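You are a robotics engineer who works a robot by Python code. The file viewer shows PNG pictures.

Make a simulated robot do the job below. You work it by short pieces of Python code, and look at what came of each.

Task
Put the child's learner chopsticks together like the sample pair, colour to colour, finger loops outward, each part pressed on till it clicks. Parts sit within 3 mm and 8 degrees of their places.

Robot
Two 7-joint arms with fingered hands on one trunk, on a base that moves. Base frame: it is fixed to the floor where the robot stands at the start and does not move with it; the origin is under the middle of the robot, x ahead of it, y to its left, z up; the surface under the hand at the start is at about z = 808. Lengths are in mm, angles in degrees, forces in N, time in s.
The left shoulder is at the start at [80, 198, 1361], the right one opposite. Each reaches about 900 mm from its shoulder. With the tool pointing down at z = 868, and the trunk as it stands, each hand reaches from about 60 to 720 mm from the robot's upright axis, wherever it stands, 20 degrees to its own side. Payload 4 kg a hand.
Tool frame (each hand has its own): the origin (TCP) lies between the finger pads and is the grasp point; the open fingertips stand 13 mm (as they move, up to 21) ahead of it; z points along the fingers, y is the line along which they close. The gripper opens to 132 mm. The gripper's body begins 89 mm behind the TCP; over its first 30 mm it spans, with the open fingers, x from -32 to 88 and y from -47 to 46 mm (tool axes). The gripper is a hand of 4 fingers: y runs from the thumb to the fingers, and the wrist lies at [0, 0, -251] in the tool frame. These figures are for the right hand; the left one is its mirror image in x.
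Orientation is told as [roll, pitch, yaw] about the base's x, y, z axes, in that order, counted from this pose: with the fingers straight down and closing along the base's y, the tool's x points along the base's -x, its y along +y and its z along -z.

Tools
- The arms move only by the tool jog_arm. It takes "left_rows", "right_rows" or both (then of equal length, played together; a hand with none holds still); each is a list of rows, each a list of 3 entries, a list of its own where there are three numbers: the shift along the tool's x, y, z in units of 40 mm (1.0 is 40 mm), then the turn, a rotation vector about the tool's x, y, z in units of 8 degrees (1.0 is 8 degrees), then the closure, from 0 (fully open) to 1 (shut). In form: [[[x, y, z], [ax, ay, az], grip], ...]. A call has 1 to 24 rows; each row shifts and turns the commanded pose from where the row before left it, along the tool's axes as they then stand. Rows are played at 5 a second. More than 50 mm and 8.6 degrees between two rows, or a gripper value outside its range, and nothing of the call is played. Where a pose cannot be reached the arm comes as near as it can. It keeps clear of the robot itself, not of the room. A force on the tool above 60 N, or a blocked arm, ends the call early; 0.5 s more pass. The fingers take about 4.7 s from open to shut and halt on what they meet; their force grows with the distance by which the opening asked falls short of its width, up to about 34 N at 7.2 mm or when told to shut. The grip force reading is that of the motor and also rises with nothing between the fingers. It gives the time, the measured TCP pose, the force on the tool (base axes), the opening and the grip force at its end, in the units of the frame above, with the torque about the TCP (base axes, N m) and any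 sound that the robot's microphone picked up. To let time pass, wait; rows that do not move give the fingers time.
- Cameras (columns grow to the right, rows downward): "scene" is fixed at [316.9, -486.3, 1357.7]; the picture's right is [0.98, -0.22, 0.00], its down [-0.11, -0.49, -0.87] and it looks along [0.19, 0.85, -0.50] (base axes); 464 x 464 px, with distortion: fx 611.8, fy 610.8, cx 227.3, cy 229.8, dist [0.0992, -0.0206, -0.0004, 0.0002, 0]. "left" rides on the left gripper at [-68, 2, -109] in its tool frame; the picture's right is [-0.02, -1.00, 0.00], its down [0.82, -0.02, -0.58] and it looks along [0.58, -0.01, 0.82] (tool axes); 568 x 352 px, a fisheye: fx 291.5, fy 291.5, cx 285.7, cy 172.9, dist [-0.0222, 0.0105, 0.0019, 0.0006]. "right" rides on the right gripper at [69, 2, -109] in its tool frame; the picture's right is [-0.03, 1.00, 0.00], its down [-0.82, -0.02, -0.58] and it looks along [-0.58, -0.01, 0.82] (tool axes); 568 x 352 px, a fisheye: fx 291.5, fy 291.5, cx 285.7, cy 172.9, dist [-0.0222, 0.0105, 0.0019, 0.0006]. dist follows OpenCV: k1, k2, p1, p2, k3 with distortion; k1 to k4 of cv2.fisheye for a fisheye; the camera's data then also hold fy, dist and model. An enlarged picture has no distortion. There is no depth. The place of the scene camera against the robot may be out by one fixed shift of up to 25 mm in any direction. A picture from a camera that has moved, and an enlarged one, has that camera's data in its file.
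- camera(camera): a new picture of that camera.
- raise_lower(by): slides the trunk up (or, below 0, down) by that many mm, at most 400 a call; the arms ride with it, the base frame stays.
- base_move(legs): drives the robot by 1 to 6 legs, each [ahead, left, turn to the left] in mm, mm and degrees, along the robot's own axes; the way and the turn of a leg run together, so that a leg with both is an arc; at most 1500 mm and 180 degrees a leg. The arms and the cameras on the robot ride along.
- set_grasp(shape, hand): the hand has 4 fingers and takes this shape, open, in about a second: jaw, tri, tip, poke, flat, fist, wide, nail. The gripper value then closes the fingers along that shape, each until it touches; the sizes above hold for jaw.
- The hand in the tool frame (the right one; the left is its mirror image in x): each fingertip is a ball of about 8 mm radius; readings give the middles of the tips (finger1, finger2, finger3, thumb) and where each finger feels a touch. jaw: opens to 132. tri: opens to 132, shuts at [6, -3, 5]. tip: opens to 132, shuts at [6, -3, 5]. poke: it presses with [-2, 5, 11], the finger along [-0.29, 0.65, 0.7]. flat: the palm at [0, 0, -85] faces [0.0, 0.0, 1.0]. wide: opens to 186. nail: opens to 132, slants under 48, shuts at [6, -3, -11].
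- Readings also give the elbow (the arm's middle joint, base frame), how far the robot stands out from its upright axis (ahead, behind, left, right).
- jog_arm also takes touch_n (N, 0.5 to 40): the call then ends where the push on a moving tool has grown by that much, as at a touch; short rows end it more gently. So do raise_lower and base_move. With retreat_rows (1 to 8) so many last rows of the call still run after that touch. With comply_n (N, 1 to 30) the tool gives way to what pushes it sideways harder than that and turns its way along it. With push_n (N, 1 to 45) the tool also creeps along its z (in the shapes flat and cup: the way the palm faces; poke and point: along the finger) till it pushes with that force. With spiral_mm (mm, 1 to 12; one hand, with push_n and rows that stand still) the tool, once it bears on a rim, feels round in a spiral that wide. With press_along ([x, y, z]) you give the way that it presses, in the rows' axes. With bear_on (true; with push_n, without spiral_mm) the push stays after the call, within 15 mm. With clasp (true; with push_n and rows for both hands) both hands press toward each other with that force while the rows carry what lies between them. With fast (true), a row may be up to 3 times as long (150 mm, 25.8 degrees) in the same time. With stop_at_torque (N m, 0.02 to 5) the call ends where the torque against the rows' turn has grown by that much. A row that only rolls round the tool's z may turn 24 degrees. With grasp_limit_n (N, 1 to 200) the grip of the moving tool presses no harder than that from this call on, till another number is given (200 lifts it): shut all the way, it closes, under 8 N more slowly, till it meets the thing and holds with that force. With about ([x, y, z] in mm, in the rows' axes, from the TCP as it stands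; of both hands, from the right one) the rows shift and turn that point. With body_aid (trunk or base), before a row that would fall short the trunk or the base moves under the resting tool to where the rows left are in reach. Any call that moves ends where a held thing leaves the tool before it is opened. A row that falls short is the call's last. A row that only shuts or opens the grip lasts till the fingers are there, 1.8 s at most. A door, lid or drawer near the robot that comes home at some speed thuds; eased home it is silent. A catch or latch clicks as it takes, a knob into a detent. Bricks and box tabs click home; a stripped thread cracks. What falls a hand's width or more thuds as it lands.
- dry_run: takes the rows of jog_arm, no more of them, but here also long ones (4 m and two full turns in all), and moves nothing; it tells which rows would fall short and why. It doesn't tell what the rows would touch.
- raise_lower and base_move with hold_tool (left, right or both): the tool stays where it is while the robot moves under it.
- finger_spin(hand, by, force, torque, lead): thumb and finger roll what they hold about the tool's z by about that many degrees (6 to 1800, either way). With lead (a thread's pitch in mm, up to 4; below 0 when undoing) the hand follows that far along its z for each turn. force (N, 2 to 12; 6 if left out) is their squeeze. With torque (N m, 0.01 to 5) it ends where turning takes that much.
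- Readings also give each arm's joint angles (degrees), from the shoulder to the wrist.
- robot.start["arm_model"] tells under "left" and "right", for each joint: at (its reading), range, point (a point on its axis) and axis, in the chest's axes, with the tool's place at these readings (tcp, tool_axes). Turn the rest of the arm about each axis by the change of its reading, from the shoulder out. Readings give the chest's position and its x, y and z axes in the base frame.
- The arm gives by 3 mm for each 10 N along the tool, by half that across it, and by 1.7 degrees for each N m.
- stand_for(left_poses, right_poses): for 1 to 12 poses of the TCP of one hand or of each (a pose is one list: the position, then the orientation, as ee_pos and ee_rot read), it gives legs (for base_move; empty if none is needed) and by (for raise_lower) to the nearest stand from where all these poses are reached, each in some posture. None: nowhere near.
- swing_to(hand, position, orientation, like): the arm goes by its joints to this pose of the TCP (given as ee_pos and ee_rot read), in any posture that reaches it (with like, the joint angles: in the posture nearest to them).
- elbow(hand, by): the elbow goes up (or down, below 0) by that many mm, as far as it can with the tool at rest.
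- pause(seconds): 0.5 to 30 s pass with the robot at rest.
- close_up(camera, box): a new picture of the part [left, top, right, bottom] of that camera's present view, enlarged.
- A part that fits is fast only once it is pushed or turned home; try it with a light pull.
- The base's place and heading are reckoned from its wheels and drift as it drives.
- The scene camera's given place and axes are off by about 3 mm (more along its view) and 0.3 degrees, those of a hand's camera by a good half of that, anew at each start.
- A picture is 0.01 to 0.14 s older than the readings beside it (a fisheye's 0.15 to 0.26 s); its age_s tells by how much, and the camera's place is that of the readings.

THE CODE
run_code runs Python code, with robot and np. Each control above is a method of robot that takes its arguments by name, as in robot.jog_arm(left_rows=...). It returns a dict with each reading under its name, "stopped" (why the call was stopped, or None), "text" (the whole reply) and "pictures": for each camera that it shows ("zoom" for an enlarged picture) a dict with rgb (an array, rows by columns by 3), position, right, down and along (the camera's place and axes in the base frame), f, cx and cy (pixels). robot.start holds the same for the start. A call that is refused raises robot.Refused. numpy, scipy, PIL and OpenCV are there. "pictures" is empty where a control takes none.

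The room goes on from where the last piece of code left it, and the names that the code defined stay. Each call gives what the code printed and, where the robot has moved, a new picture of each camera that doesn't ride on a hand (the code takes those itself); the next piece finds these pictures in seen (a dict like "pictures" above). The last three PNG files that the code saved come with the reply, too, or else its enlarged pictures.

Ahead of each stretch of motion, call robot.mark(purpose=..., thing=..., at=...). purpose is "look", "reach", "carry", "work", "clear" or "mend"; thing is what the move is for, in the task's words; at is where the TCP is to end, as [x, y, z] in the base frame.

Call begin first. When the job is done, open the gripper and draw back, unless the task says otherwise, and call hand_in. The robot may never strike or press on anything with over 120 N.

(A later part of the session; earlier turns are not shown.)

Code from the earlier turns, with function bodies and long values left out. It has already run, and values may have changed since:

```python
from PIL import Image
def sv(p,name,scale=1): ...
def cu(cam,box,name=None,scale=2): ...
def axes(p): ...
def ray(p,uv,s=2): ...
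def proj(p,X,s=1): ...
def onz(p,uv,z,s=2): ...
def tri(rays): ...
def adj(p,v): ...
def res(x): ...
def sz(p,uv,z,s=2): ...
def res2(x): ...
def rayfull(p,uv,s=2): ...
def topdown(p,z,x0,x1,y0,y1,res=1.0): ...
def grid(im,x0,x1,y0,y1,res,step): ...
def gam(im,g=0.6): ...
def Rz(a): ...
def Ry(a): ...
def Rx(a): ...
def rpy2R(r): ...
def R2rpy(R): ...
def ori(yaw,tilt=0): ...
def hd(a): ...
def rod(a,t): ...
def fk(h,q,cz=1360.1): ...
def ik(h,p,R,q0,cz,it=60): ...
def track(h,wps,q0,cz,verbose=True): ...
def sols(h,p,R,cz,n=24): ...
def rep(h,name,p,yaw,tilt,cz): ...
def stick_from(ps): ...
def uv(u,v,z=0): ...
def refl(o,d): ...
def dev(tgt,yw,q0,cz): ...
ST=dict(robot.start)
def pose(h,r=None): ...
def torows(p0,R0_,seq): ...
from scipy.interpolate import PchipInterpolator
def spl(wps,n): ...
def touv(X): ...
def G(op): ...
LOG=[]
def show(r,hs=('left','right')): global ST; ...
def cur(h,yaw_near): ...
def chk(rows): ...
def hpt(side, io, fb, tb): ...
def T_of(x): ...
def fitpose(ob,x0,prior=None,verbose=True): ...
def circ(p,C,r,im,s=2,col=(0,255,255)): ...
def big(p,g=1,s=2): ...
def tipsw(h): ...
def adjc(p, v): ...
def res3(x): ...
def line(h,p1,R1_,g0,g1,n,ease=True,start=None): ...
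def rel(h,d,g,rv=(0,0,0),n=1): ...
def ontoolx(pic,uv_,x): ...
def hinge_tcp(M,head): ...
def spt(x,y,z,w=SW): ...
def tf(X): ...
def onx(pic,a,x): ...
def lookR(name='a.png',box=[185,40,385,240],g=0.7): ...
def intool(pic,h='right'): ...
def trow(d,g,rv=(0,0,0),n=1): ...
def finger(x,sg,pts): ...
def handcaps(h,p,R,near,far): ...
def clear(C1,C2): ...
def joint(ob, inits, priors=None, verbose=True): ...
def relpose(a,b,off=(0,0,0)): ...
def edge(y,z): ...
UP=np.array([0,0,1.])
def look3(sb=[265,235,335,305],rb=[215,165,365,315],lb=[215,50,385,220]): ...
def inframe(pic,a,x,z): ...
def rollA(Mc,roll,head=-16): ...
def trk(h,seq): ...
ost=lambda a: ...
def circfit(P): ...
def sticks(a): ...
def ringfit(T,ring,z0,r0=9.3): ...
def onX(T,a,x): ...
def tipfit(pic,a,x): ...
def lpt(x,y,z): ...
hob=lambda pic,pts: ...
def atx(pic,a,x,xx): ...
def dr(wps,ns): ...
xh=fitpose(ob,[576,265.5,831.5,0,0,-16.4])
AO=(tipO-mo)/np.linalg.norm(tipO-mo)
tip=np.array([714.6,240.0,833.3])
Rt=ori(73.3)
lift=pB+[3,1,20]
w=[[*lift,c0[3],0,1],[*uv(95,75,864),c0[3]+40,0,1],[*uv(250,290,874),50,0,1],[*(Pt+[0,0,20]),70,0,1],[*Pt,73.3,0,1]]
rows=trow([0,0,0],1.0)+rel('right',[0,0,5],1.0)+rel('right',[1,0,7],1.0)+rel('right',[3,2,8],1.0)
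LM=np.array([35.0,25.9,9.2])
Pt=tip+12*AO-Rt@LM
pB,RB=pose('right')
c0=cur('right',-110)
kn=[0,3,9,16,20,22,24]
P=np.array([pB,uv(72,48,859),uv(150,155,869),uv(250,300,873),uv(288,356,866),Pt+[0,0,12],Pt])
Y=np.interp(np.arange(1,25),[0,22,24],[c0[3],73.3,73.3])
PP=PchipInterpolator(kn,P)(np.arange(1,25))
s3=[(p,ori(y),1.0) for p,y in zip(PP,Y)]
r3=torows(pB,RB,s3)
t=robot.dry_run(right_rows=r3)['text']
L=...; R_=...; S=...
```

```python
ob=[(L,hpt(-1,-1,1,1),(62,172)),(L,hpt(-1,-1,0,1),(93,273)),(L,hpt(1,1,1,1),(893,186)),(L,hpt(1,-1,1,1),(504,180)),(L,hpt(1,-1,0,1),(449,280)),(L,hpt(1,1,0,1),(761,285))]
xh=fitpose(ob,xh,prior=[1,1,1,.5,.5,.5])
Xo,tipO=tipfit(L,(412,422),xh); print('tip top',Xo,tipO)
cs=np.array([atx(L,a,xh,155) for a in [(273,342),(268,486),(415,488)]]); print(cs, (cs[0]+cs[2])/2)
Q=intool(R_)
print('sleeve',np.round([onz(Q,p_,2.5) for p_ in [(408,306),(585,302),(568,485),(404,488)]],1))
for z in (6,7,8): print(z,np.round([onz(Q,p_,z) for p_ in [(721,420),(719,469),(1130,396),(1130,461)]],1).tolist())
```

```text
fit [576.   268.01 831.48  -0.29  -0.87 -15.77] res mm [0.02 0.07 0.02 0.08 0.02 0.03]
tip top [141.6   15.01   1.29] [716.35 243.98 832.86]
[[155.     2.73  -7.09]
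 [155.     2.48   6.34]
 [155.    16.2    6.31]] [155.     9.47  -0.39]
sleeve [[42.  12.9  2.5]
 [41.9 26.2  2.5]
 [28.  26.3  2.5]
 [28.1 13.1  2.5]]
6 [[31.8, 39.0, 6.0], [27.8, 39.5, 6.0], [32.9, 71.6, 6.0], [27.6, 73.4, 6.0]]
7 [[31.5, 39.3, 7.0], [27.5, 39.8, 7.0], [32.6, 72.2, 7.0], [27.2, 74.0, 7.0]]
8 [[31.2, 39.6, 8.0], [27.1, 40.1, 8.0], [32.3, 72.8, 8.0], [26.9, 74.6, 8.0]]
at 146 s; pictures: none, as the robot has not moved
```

```python
AO=hd(-16.1)*np.cos(np.radians(.6))+UP*np.sin(np.radians(.6)); LO=hd(73.9)
pB,RB=pose('right')
robot.mark(purpose='work',thing='orange finger loops (slide onto the orange stick and press home)',at=[float(v) for v in pB+5.5*LO-122*AO])
# yaw +1 deg about the sleeve
sl=RB@np.array([35,20,9.2]); dp=sl-Rz(1.0)@sl
rows=rel('right',5.5*LO-3*AO+dp-0.3*UP,1.0,rv=(0,0,1.0),n=2)+rel('right',-15*AO,1.0,n=4)+rel('right',-66*AO,1.0,n=11)
show(robot.jog_arm(right_rows=rows,touch_n=2.0))
L,R_,S=look3(sb=[295,215,395,315],rb=[235,20,435,220],lb=[265,110,365,210])
```

```text
t 150.2 stopped None chest [88.8, 308.3, 1264.3]
  left [562.3, 269.5, 850.9] [-0.1, 56.1, 163.5] F [-0.3, 0.1, -0.2] T [-0.02, -0.01, 0.01] op 31.4 gf 15.2
    tips [[-18.2, 26.6, 4.4], [18.0, 5.6, -0.6], [18.2, -6.1, -0.3], [-18.0, -26.7, 5.5]] q [-42.4, -38.5, 46.5, 92.6, -12.4, -59.6, -39.9]
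  right [681.2, 288.3, 840.6] [-0.1, 0.1, 73.9] F [-0.9, 0.3, 0.7] T [-0.01, 0.04, -0.02] op 32.9 gf 20.2
    tips [[18.1, 28.0, 5.4], [-17.6, 5.9, -1.2], [-18.3, -6.3, -0.7], [17.9, -26.3, 5.1]] q [-19.4, 23.7, 43.0, 32.9, 136.7, 123.7, -7.8]
  * left_touch [[-17.9, 22.0, 5.4], None, None, [-18.3, -22.3, 5.4]]
  * right_touch [[17.8, 22.5, 5.1], None, None, [17.9, -22.0, 5.5]]
  * right joints allow a turn about the tool's z of [190.0, -170.0]
at 150 s; pictures: scene, a.png, b.png, c.png
```

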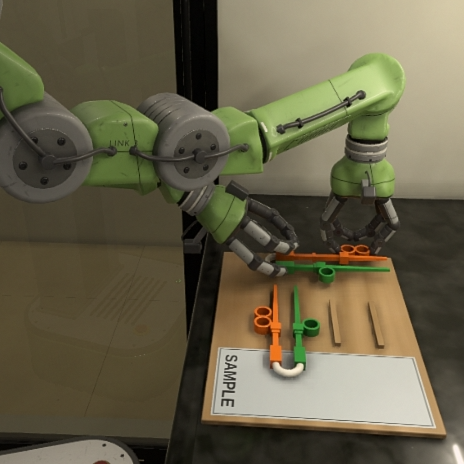

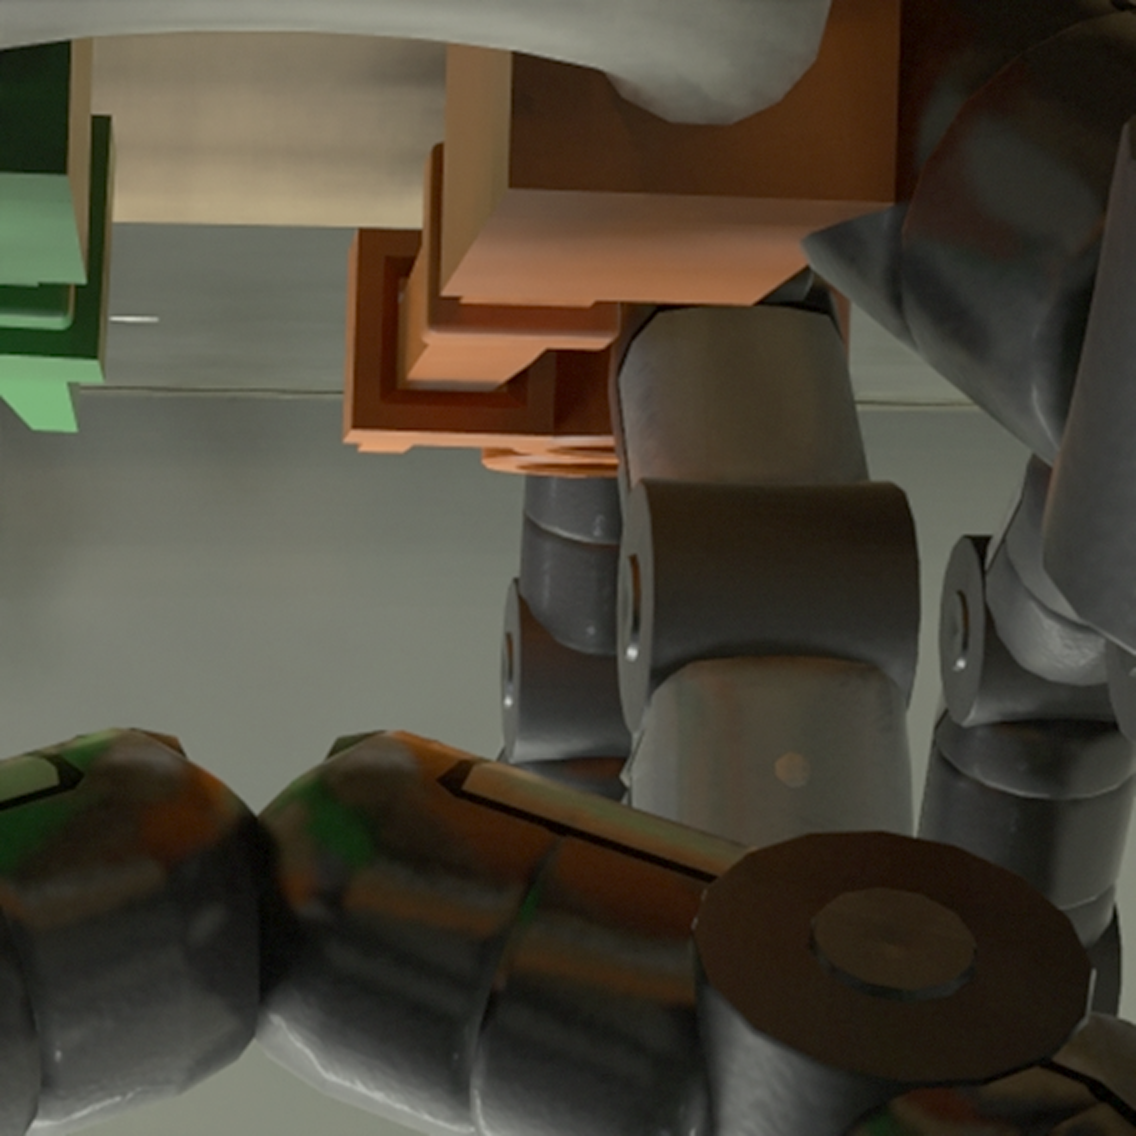

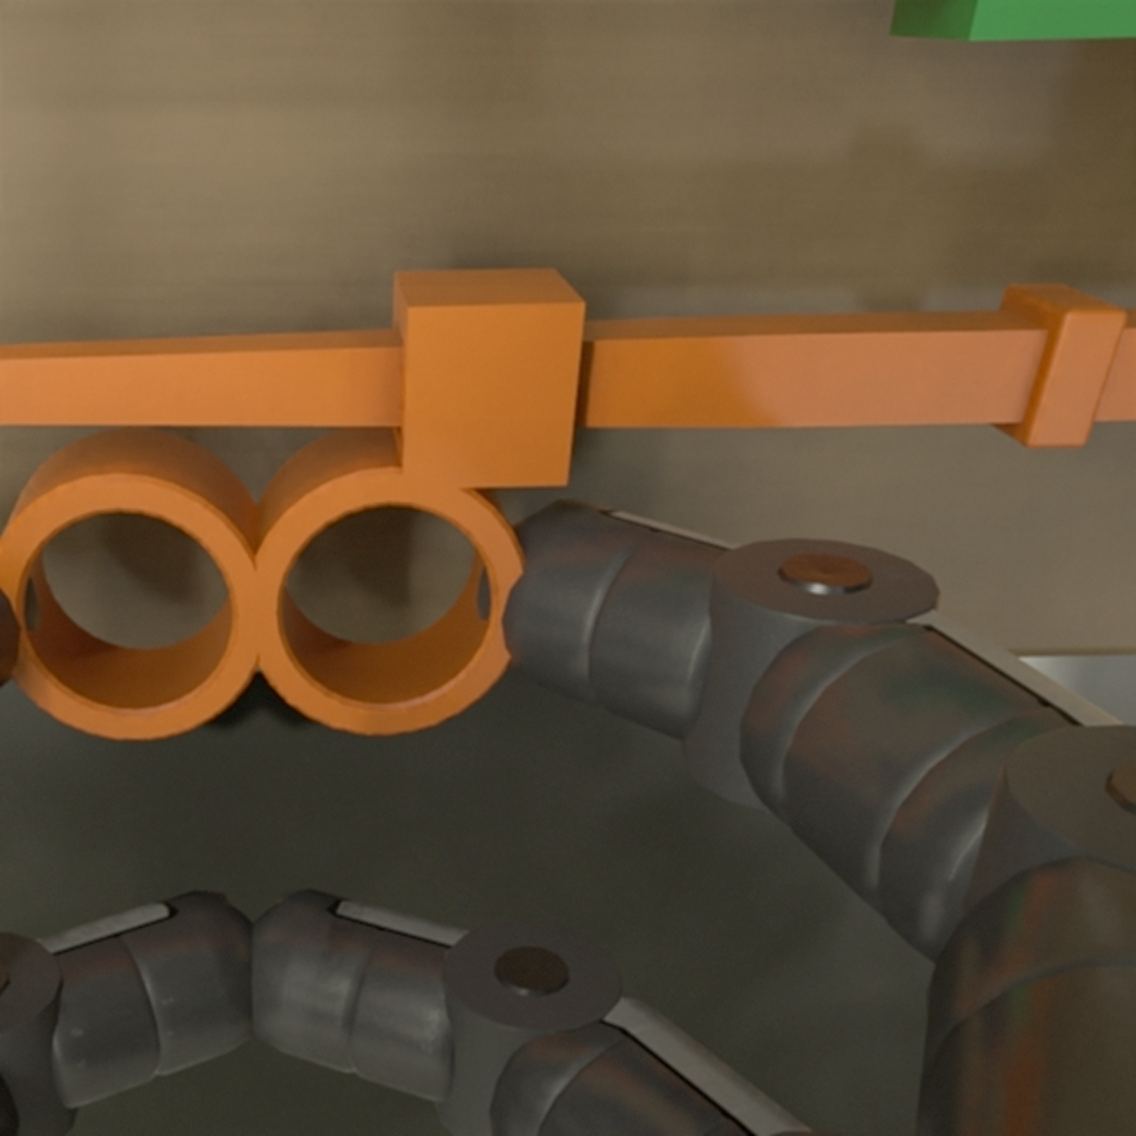

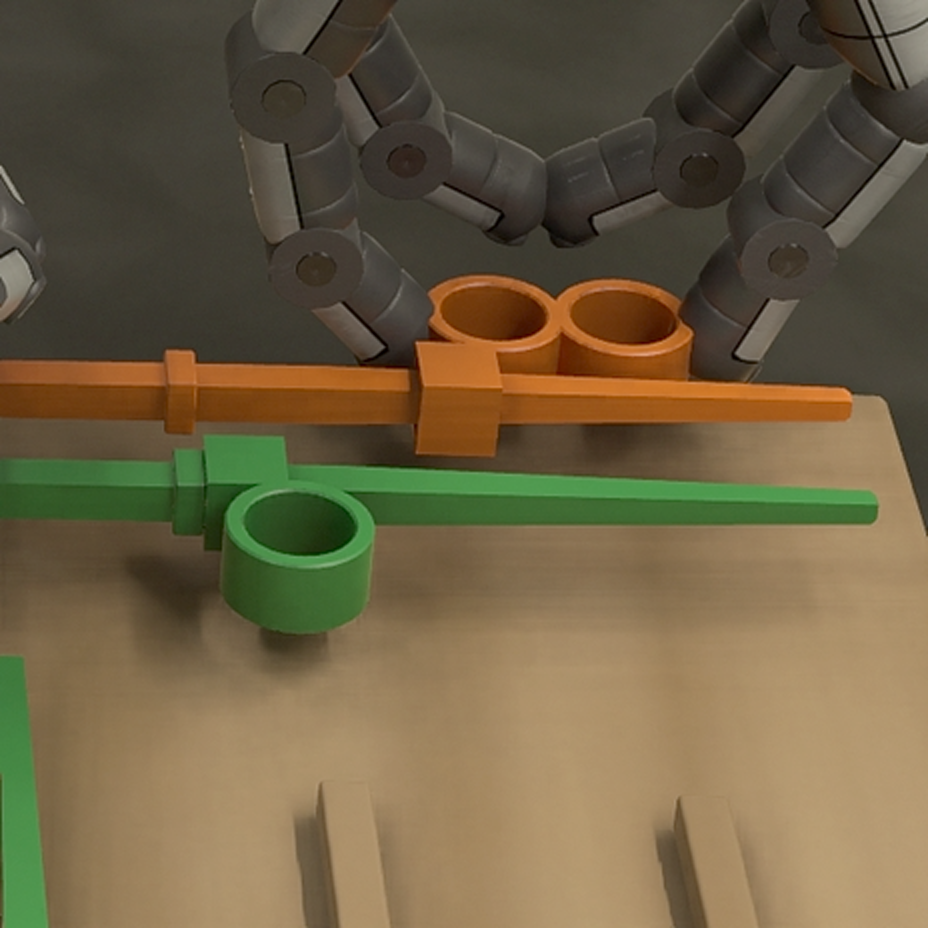

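```python
ob=[(L,hpt(-1,-1,1,1),(68,175)),(L,hpt(-1,-1,0,1),(86,284)),(L,hpt(1,1,1,1),(895,203)),(L,hpt(1,-1,1,1),(509,189)),(L,hpt(1,-1,0,1),(441,295)),(L,hpt(1,1,0,1),(752,304))]
xh=fitpose(ob,xh,prior=[1,1,1,1,1,1])
Q=intool(R_)
for z in (5.8,): print(z,np.round([onz(Q,p_,z) for p_ in [(0,358),(0,424),(592,341),(587,428),(1046,330),(1027,423)]],1).tolist())
print('collar',np.round([onz(Q,p_,4.0) for p_ in [(1066,310),(1029,445)]],1))
pA,RA=pose('left'); pB,RB=pose('right'); CA=handcaps('left',pA,RA,'hinge','shut')
for d in (30,37,42,45): print(d,clear(CA,handcaps('right',pB-d*AO,RB,'hinge','shut')))
for k in LOG[-17:-9]: print(k['t'],k['right_ee_pos'],k['right_ft_force'],k['stopped'],k.get('heard'))
```

```text
fit [576.31 267.85 831.99   0.44  -1.54 -16.68] res mm [0.05 0.02 0.04 0.05 0.05 0.02]
5.8 [[38.2, -18.9, 5.8], [33.1, -19.6, 5.8], [38.3, 27.8, 5.8], [31.5, 28.1, 5.8], [38.2, 63.2, 5.8], [31.0, 63.8, 5.8]]
collar [[40.  63.3  4. ]
 [29.8 63.5  4. ]]
30 (16.8, 10, 2)
37 (10.6, 10, 2)
42 (6.5, 10, 2)
45 (4.2, 10, 2)
83.1 [570.8, -15.8, 829.7] [-0.2, -0.3, 0.3] stopped in row 8 (right hand): the force on the tool changed by as much as was asked; the commanded pose now lies on the row's line, as far along as the tool got None
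85.4 [570.7, -15.8, 829.7] [0.5, 0.0, -0.2] None None
86.6 [570.6, -15.8, 861.9] [0.2, 0.8, 0.0] None None
94.6 [725.7, 171.2, 836.0] [0.5, 0.5, -0.1] None None
103.1 [634.1, 196.6, 836.2] [0.1, 0.7, 0.4] None None
108.9 [608.0, 205.0, 838.7] [-0.3, -0.1, 0.0] None None
114.3 [600.6, 206.6, 839.3] [4.9, -2.9, 0.3] None snap
114.3 [600.6, 206.6, 839.3] [4.9, -2.9, 0.3] None snap
at 150 s; pictures: none, as the robot has not moved
```

```python
AO=hd(-16.6)*np.cos(np.radians(1.3))+UP*np.sin(np.radians(1.3))
show(robot.jog_arm(right_rows=rel('right',-31*AO,1.0,n=6),touch_n=3.0))
if ST['stopped'] is None:
    show(robot.jog_arm(right_rows=rel('right',-13.5*AO,1.0,n=9),touch_n=9.0))
L,R_,S=look3(sb=[265,215,365,315],rb=[235,20,435,220],lb=[265,110,365,210])
```

```text
t 152.5 stopped None chest [88.5, 308.3, 1264.4]
  left [562.1, 269.5, 851.0] [-0.1, 56.1, 163.5] F [0.2, 0.0, 0.0] T [0.02, 0.01, 0.02] op 31.4 gf 15.4
    tips [[-18.2, 26.6, 4.4], [18.0, 5.6, -0.6], [18.2, -6.1, -0.3], [-18.0, -26.7, 5.5]] q [-42.4, -38.5, 46.5, 92.5, -12.4, -59.6, -39.9]
  right [652.3, 296.4, 840.8] [-0.1, 0.1, 73.9] F [-0.2, 0.2, 0.3] T [0.01, 0.03, -0.02] op 32.9 gf 19.8
    tips [[18.1, 28.0, 5.4], [-17.6, 5.9, -1.2], [-18.3, -6.3, -0.7], [17.9, -26.3, 5.1]] q [-21.5, 15.6, 49.2, 37.3, 134.3, 127.7, -8.2]
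  * left_touch [[-17.7, 21.7, 4.6], None, None, [-17.7, -22.3, 4.5]]
  * right_touch [[18.2, 22.7, 5.1], None, None, [17.5, -22.6, 4.9]]
  * right joints allow a turn about the tool's z of [190.0, -170.0]
t 154.8 stopped None chest [88.5, 308.3, 1264.3]
  left [558.8, 269.1, 851.8] [0.0, 55.9, 163.8] F [-7.0, -0.6, 1.4] T [0.04, 0.14, 0.06] op 31.8 gf 34.2
    tips [[-18.2, 26.6, 4.4], [18.0, 5.2, -1.8], [17.5, -5.4, -1.7], [-19.4, -24.8, 4.3]] q [-42.6, -38.8, 46.7, 92.8, -12.3, -60.1, -39.6]
  right [639.6, 300.2, 840.5] [-0.4, 0.1, 74.3] F [5.9, -1.0, -1.1] T [0.0, -0.14, 0.14] op 32.7 gf 20.0
    tips [[18.3, 26.2, 4.9], [-17.6, 5.9, -1.2], [-18.3, -6.3, -0.7], [18.0, -28.6, 4.7]] q [-22.3, 12.3, 51.6, 39.2, 133.4, 128.9, -8.6]
  * left_touch [[-17.8, 23.8, 4.7], None, None, [-19.7, -21.1, 4.2]]
  * right_touch [[18.1, 21.7, 4.3], None, None, [18.1, -22.9, 4.7]]
  * right joints allow a turn about the tool's z of [190.0, -170.0]
  * heard snap
at 155 s; pictures: scene, a.png, b.png, c.png
```

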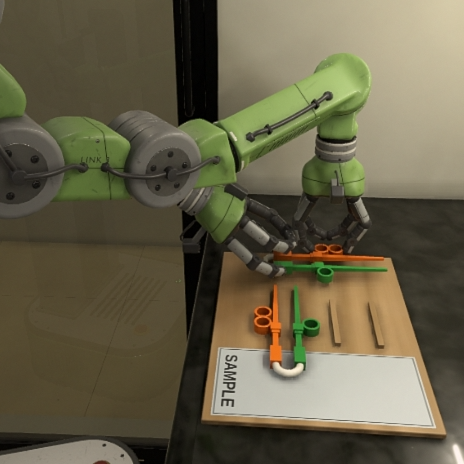

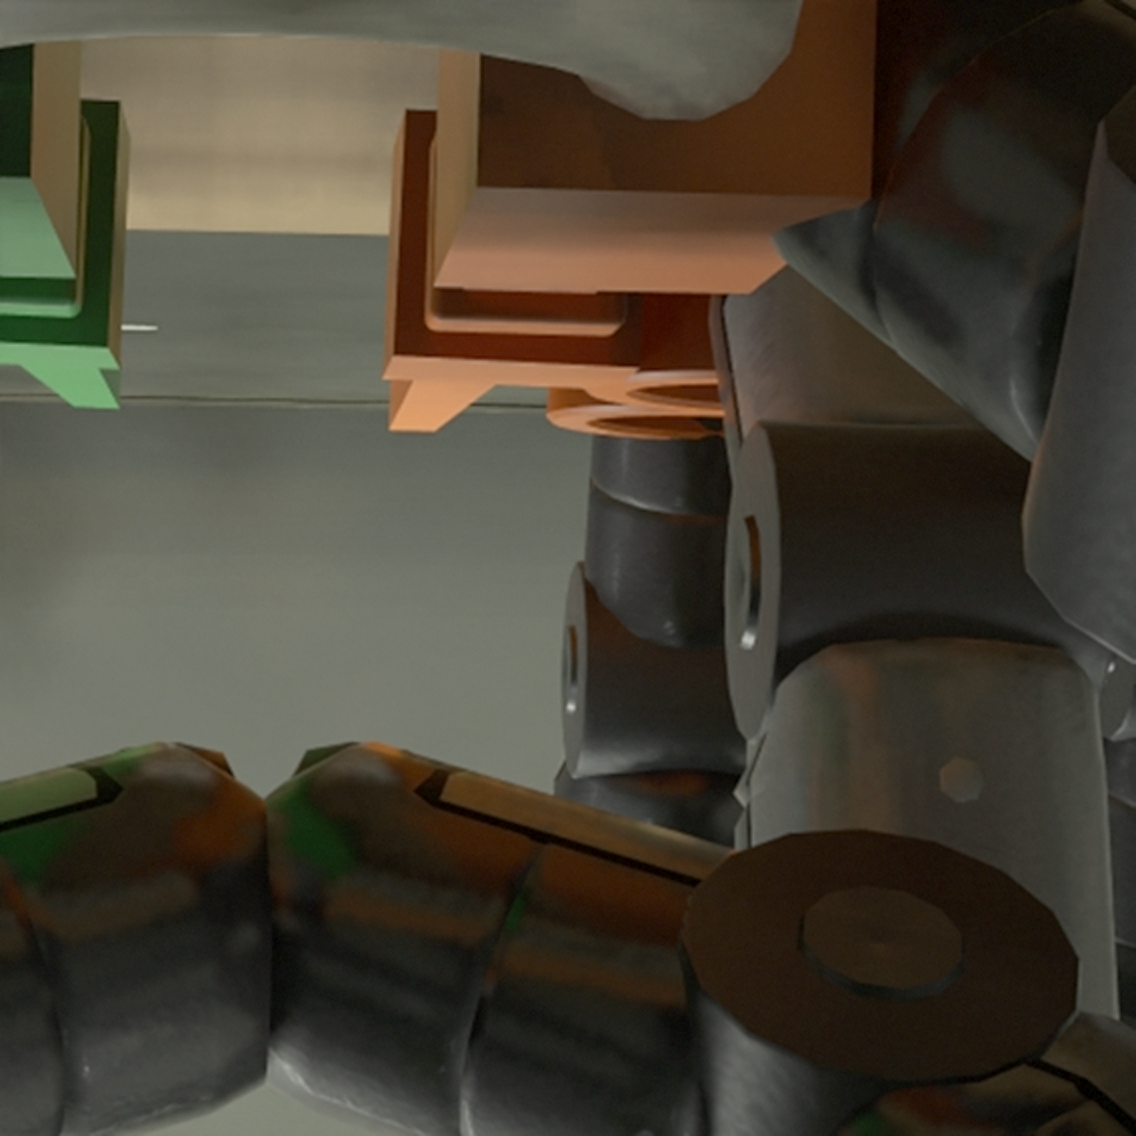

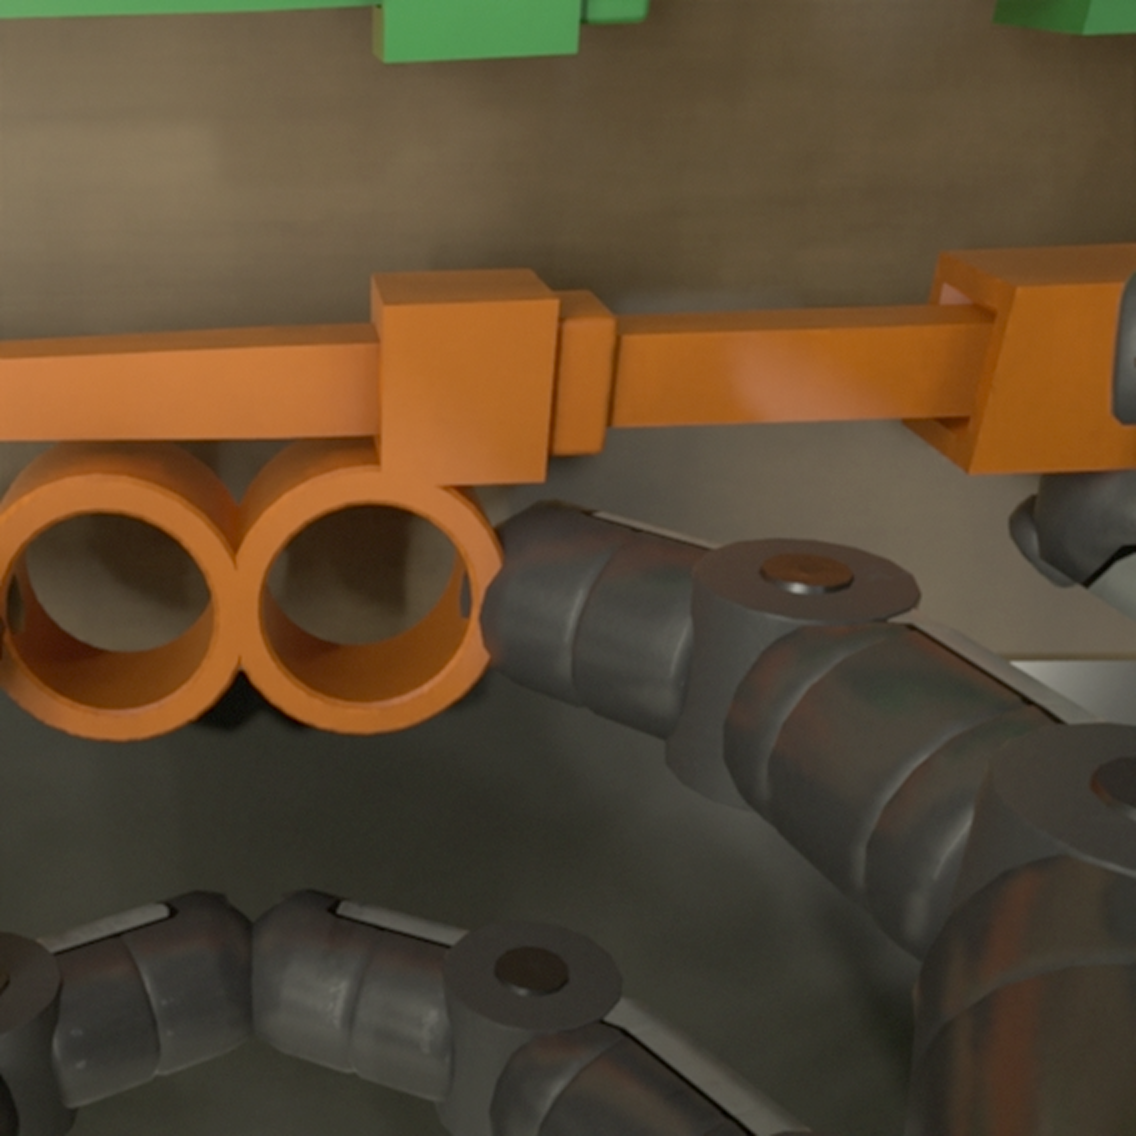

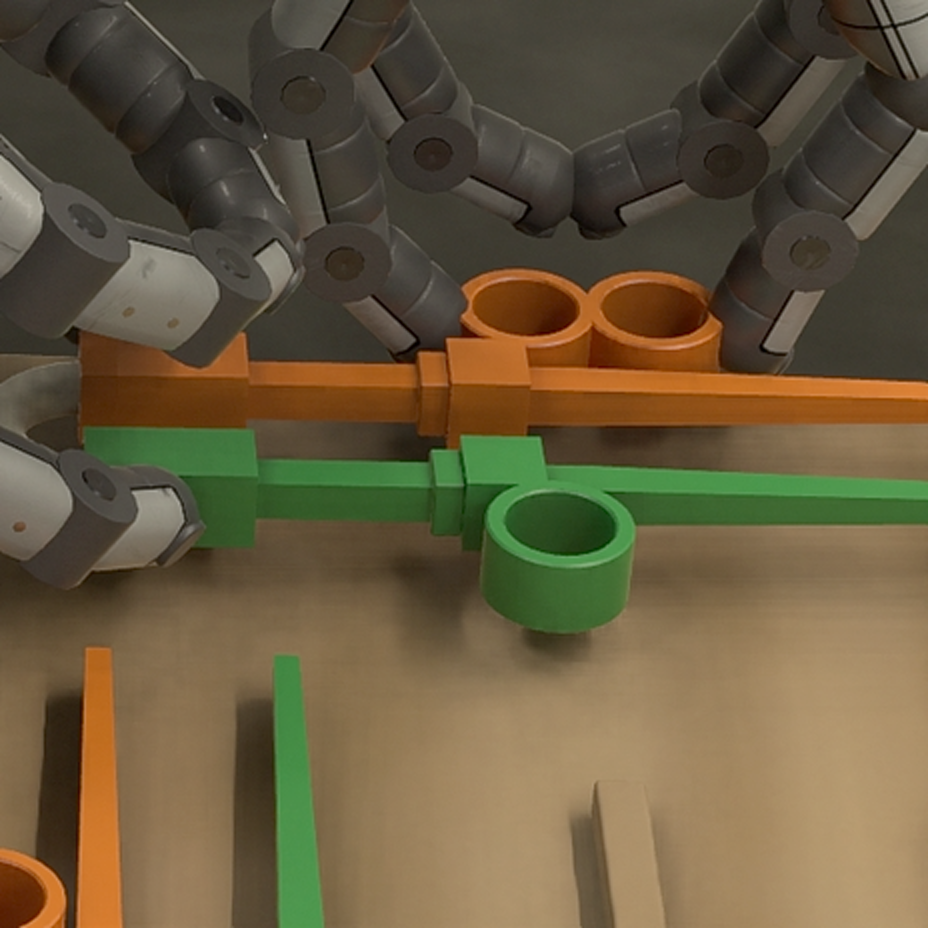

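```python
robot.mark(purpose='work',thing='orange finger loops (light pull to check)',at=[float(v) for v in pose('right')[0]+10.5*AO])
show(robot.jog_arm(right_rows=rel('right',10.5*AO,1.0,n=4)+rel('right',[0,0,0],1.0,n=2)))
L,R_,S=look3(sb=[265,215,365,315],rb=[235,20,435,220],lb=[150,0,450,300])
```

```text
t 156.4 stopped None chest [88.4, 308.3, 1264.3]
  left [564.0, 268.7, 852.1] [-0.1, 56.3, 163.5] F [3.2, -1.4, 0.2] T [0.0, -0.04, -0.03] op 31.2 gf 33.8
    tips [[-18.2, 26.6, 4.4], [18.0, 5.2, -1.8], [17.5, -5.4, -1.7], [-18.6, -26.3, 5.4]] q [-42.3, -38.4, 46.5, 92.4, -12.5, -59.3, -40.1]
  right [646.6, 296.9, 840.4] [0.2, 0.1, 73.8] F [-3.5, 1.5, -0.8] T [0.03, -0.01, -0.13] op 31.4 gf 20.0
    tips [[17.6, 28.7, 5.0], [-17.6, 5.9, -1.2], [-18.3, -6.3, -0.7], [19.1, -26.0, 5.3]] q [-21.6, 14.8, 49.8, 37.8, 134.0, 128.4, -8.4]
  * left_mean force [3.53, -0.65, -0.19]
  * left_touch [[-18.6, 21.4, 5.6], None, None, [-19.4, -22.4, 4.6]]
  * right_mean force [-3.87, 0.69, -0.48]
  * right_touch [[18.1, 24.2, 5.4], None, None, [18.8, -20.5, 5.3]]
  * right joints allow a turn about the tool's z of [190.0, -170.0]
at 156 s; pictures: scene, a.png, b.png, c.png
```

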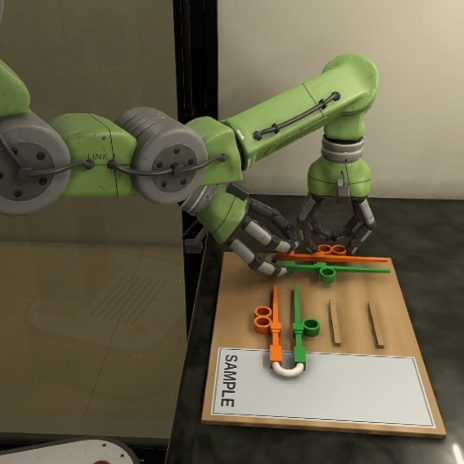

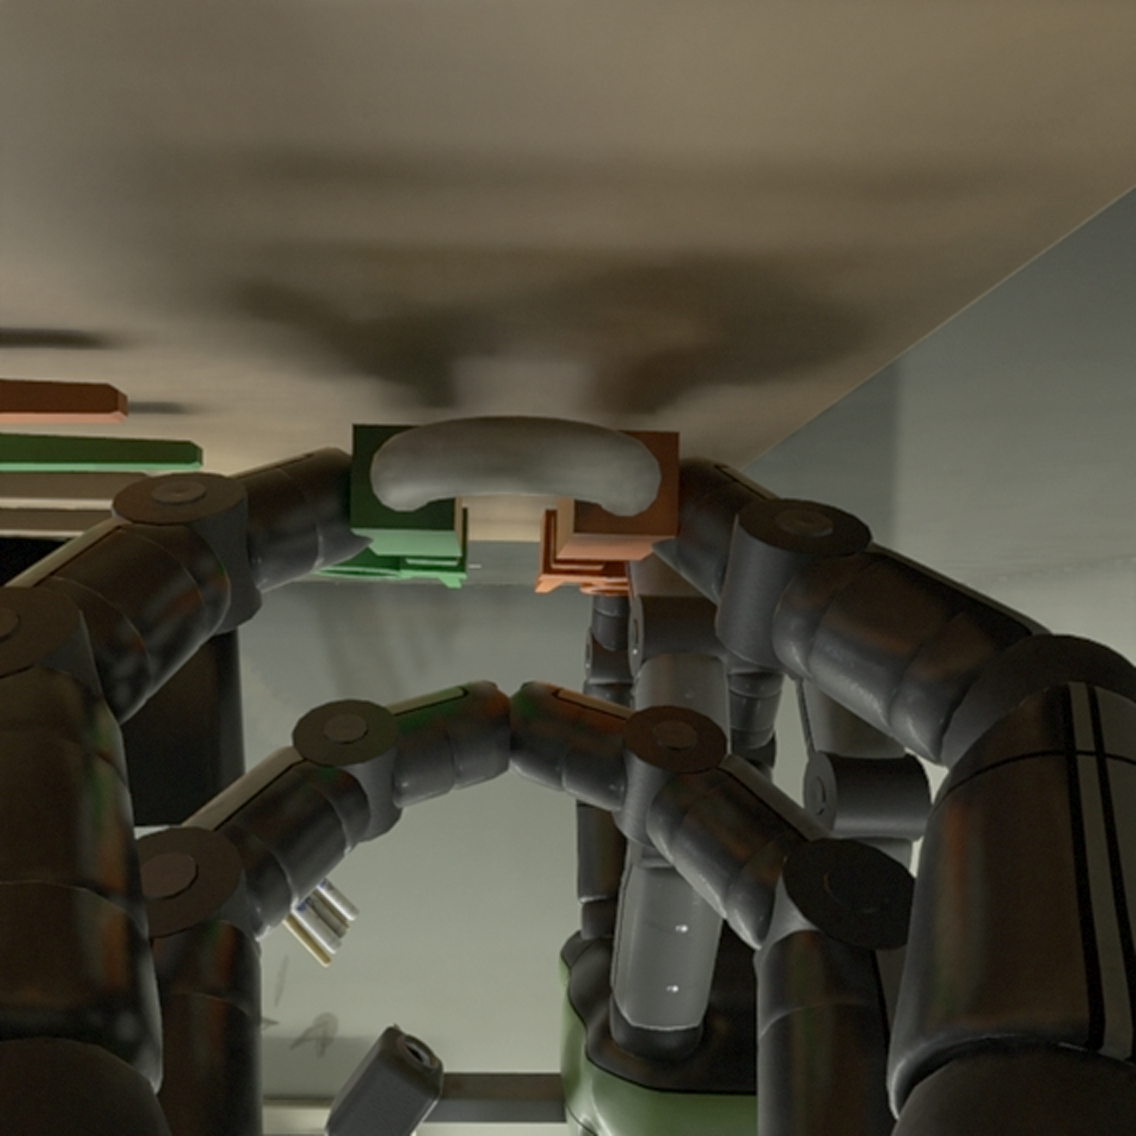

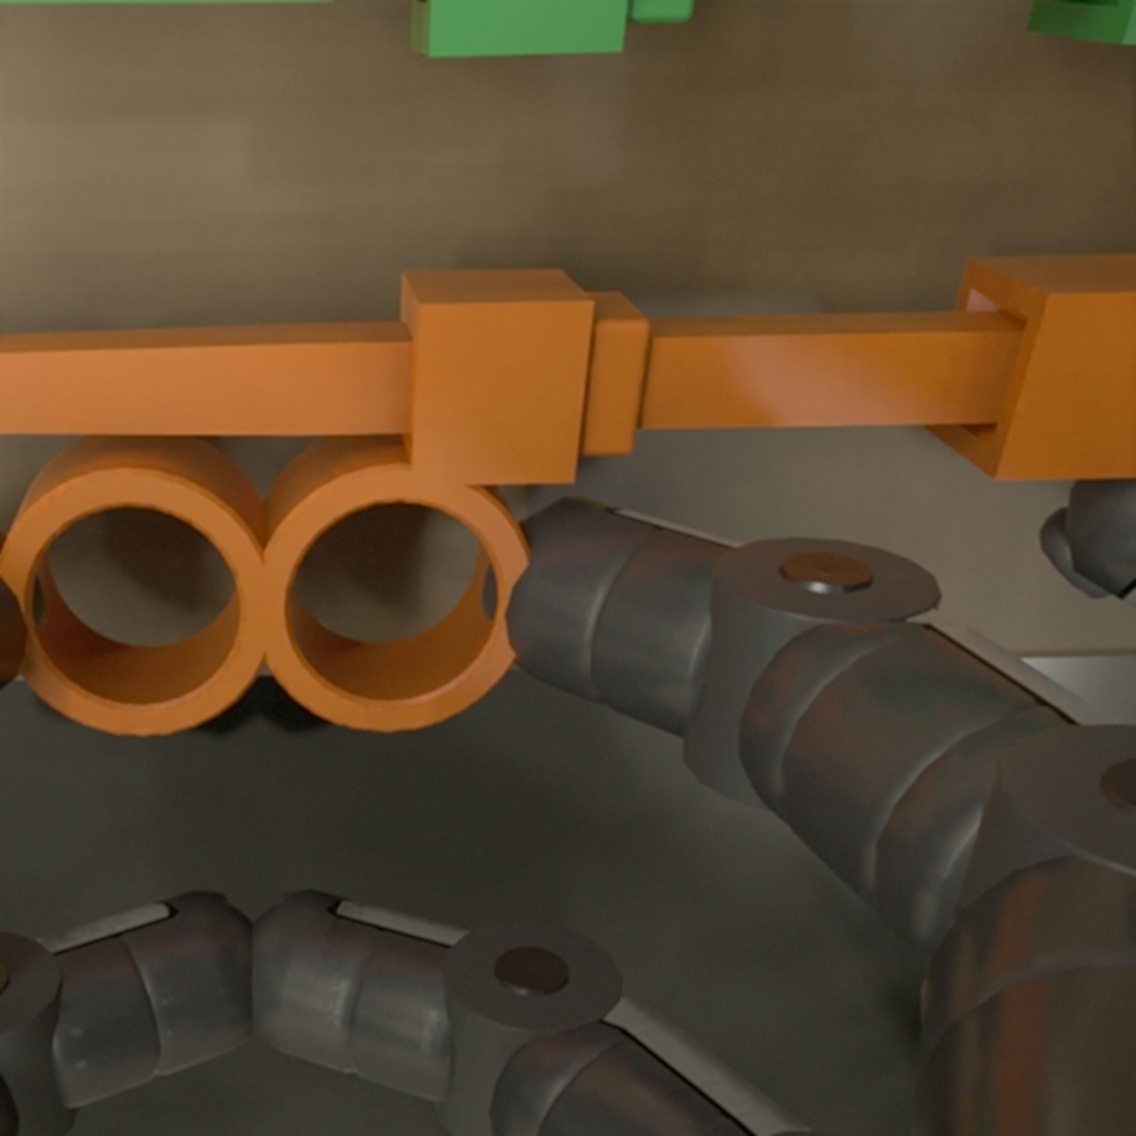

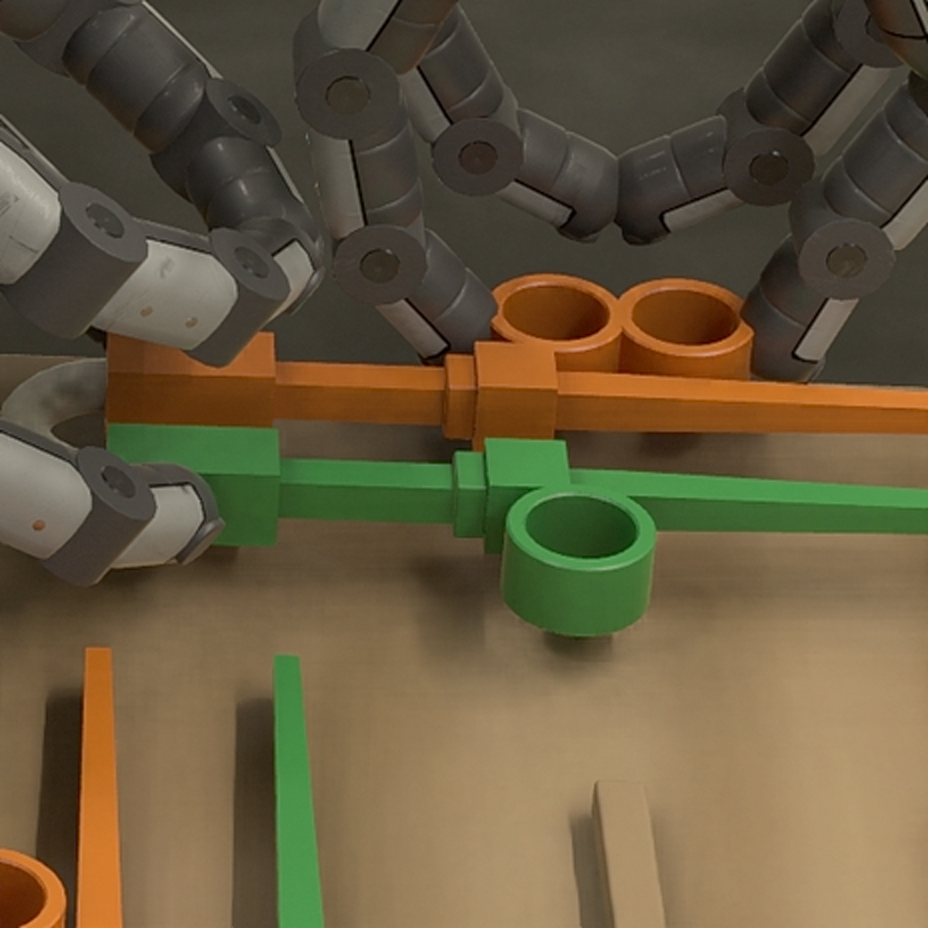

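```python
rest=np.array([650.,200.,960.])
robot.mark(purpose='clear',thing='orange finger loops',at=[float(v) for v in rest])
show(robot.jog_arm(right_rows=rel('right',-2.5*AO,1.0)+trow([0,0,0],G(55),n=2)))
ft=np.array(ST['right_fingertips'])
if ST['stopped'] is None and ft[0,1]>33 and ft[3,1]<-33 and not any(ST.get('right_touch') or []):
    pB,RB=pose('right')
    P=np.array([pB,pB+8*UP+1*LO,pB+24*UP+2*LO+2*AO,pB+65*UP-25*LO+15*AO,rest])
    PP=PchipInterpolator([0,1,2,4,7],P)(np.arange(1,8))
    rows=torows(pB,RB,[(p,RB,G(55+(i>1)*(i-1)*5)) for i,p in enumerate(PP)]); chk(rows)
    t=robot.dry_run(right_rows=rows)['text']; print(t)
    if t.startswith('every'): show(robot.jog_arm(right_rows=rows))
L,R_,S=look3(sb=[245,205,405,365],rb=[185,60,385,260],lb=[215,50,385,220])
```

```text
t 158.1 stopped None chest [88.5, 308.3, 1264.3]
  left [561.2, 270.3, 850.8] [0.0, 56.1, 163.6] F [0.4, -0.8, -0.9] T [0.0, -0.01, 0.02] op 31.8 gf 14.8
    tips [[-18.2, 26.6, 4.4], [17.4, 5.0, -0.5], [17.5, -5.5, 0.0], [-18.7, -27.3, 4.9]] q [-42.4, -38.5, 46.5, 92.5, -12.4, -59.6, -39.9]
  right [646.3, 297.4, 840.9] [0.1, 0.0, 74.0] F [-0.4, -0.1, -0.1] T [0.0, 0.03, 0.02] op 55.0 gf 0.0
    tips [[17.6, 36.1, 4.8], [-17.8, 34.8, 4.7], [-17.7, -35.2, 5.0], [19.0, -35.7, 5.9]] q [-21.7, 14.2, 50.3, 38.1, 133.8, 128.6, -8.7]
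  * left_mean force [-0.02, -0.14, 0.2]
  * left_touch [[-19.0, 22.2, 5.1], None, None, [-19.3, -22.2, 5.3]]
  * right_mean force [0.35, -0.15, 0.28]
  * right joints allow a turn about the tool's z of [190.0, -170.0]
n 7 max step 31.4 mm 0.0 deg
every row is in reach
right fingertips at the last pose, as now bent (base frame): [[610.0, 193.0, 955.0], [621.0, 228.0, 955.0], [689.0, 209.0, 955.0], [679.0, 173.0, 955.0]]
t 160.1 stopped None chest [88.4, 307.9, 1264.3]
  left [561.2, 270.1, 850.8] [0.0, 56.1, 163.6] F [0.5, 0.2, -1.0] T [-0.02, 0.01, 0.01] op 31.8 gf 15.7
    tips [[-18.2, 26.6, 4.4], [17.4, 5.0, -0.5], [17.5, -5.5, 0.0], [-18.7, -27.3, 4.9]] q [-42.4, -38.5, 46.5, 92.5, -12.4, -59.6, -40.0]
  right [650.9, 201.8, 960.3] [0.1, -0.1, 74.0] F [-0.2, 0.1, 0.2] T [-0.02, 0.02, -0.02] op 78.1 gf 0.1
    tips [[17.8, 48.1, 5.0], [-17.6, 47.1, 4.9], [-18.6, -47.1, 4.3], [19.1, -46.7, 4.4]] q [-10.9, 9.1, 77.3, 27.1, 118.3, 149.8, -35.0]
  * left_touch [[-18.3, 21.8, 5.4], None, None, [-19.0, -21.6, 4.7]]
  * right joints allow a turn about the tool's z of [220.0, -150.0]
at 160 s; pictures: scene, a.png, b.png, c.png
```

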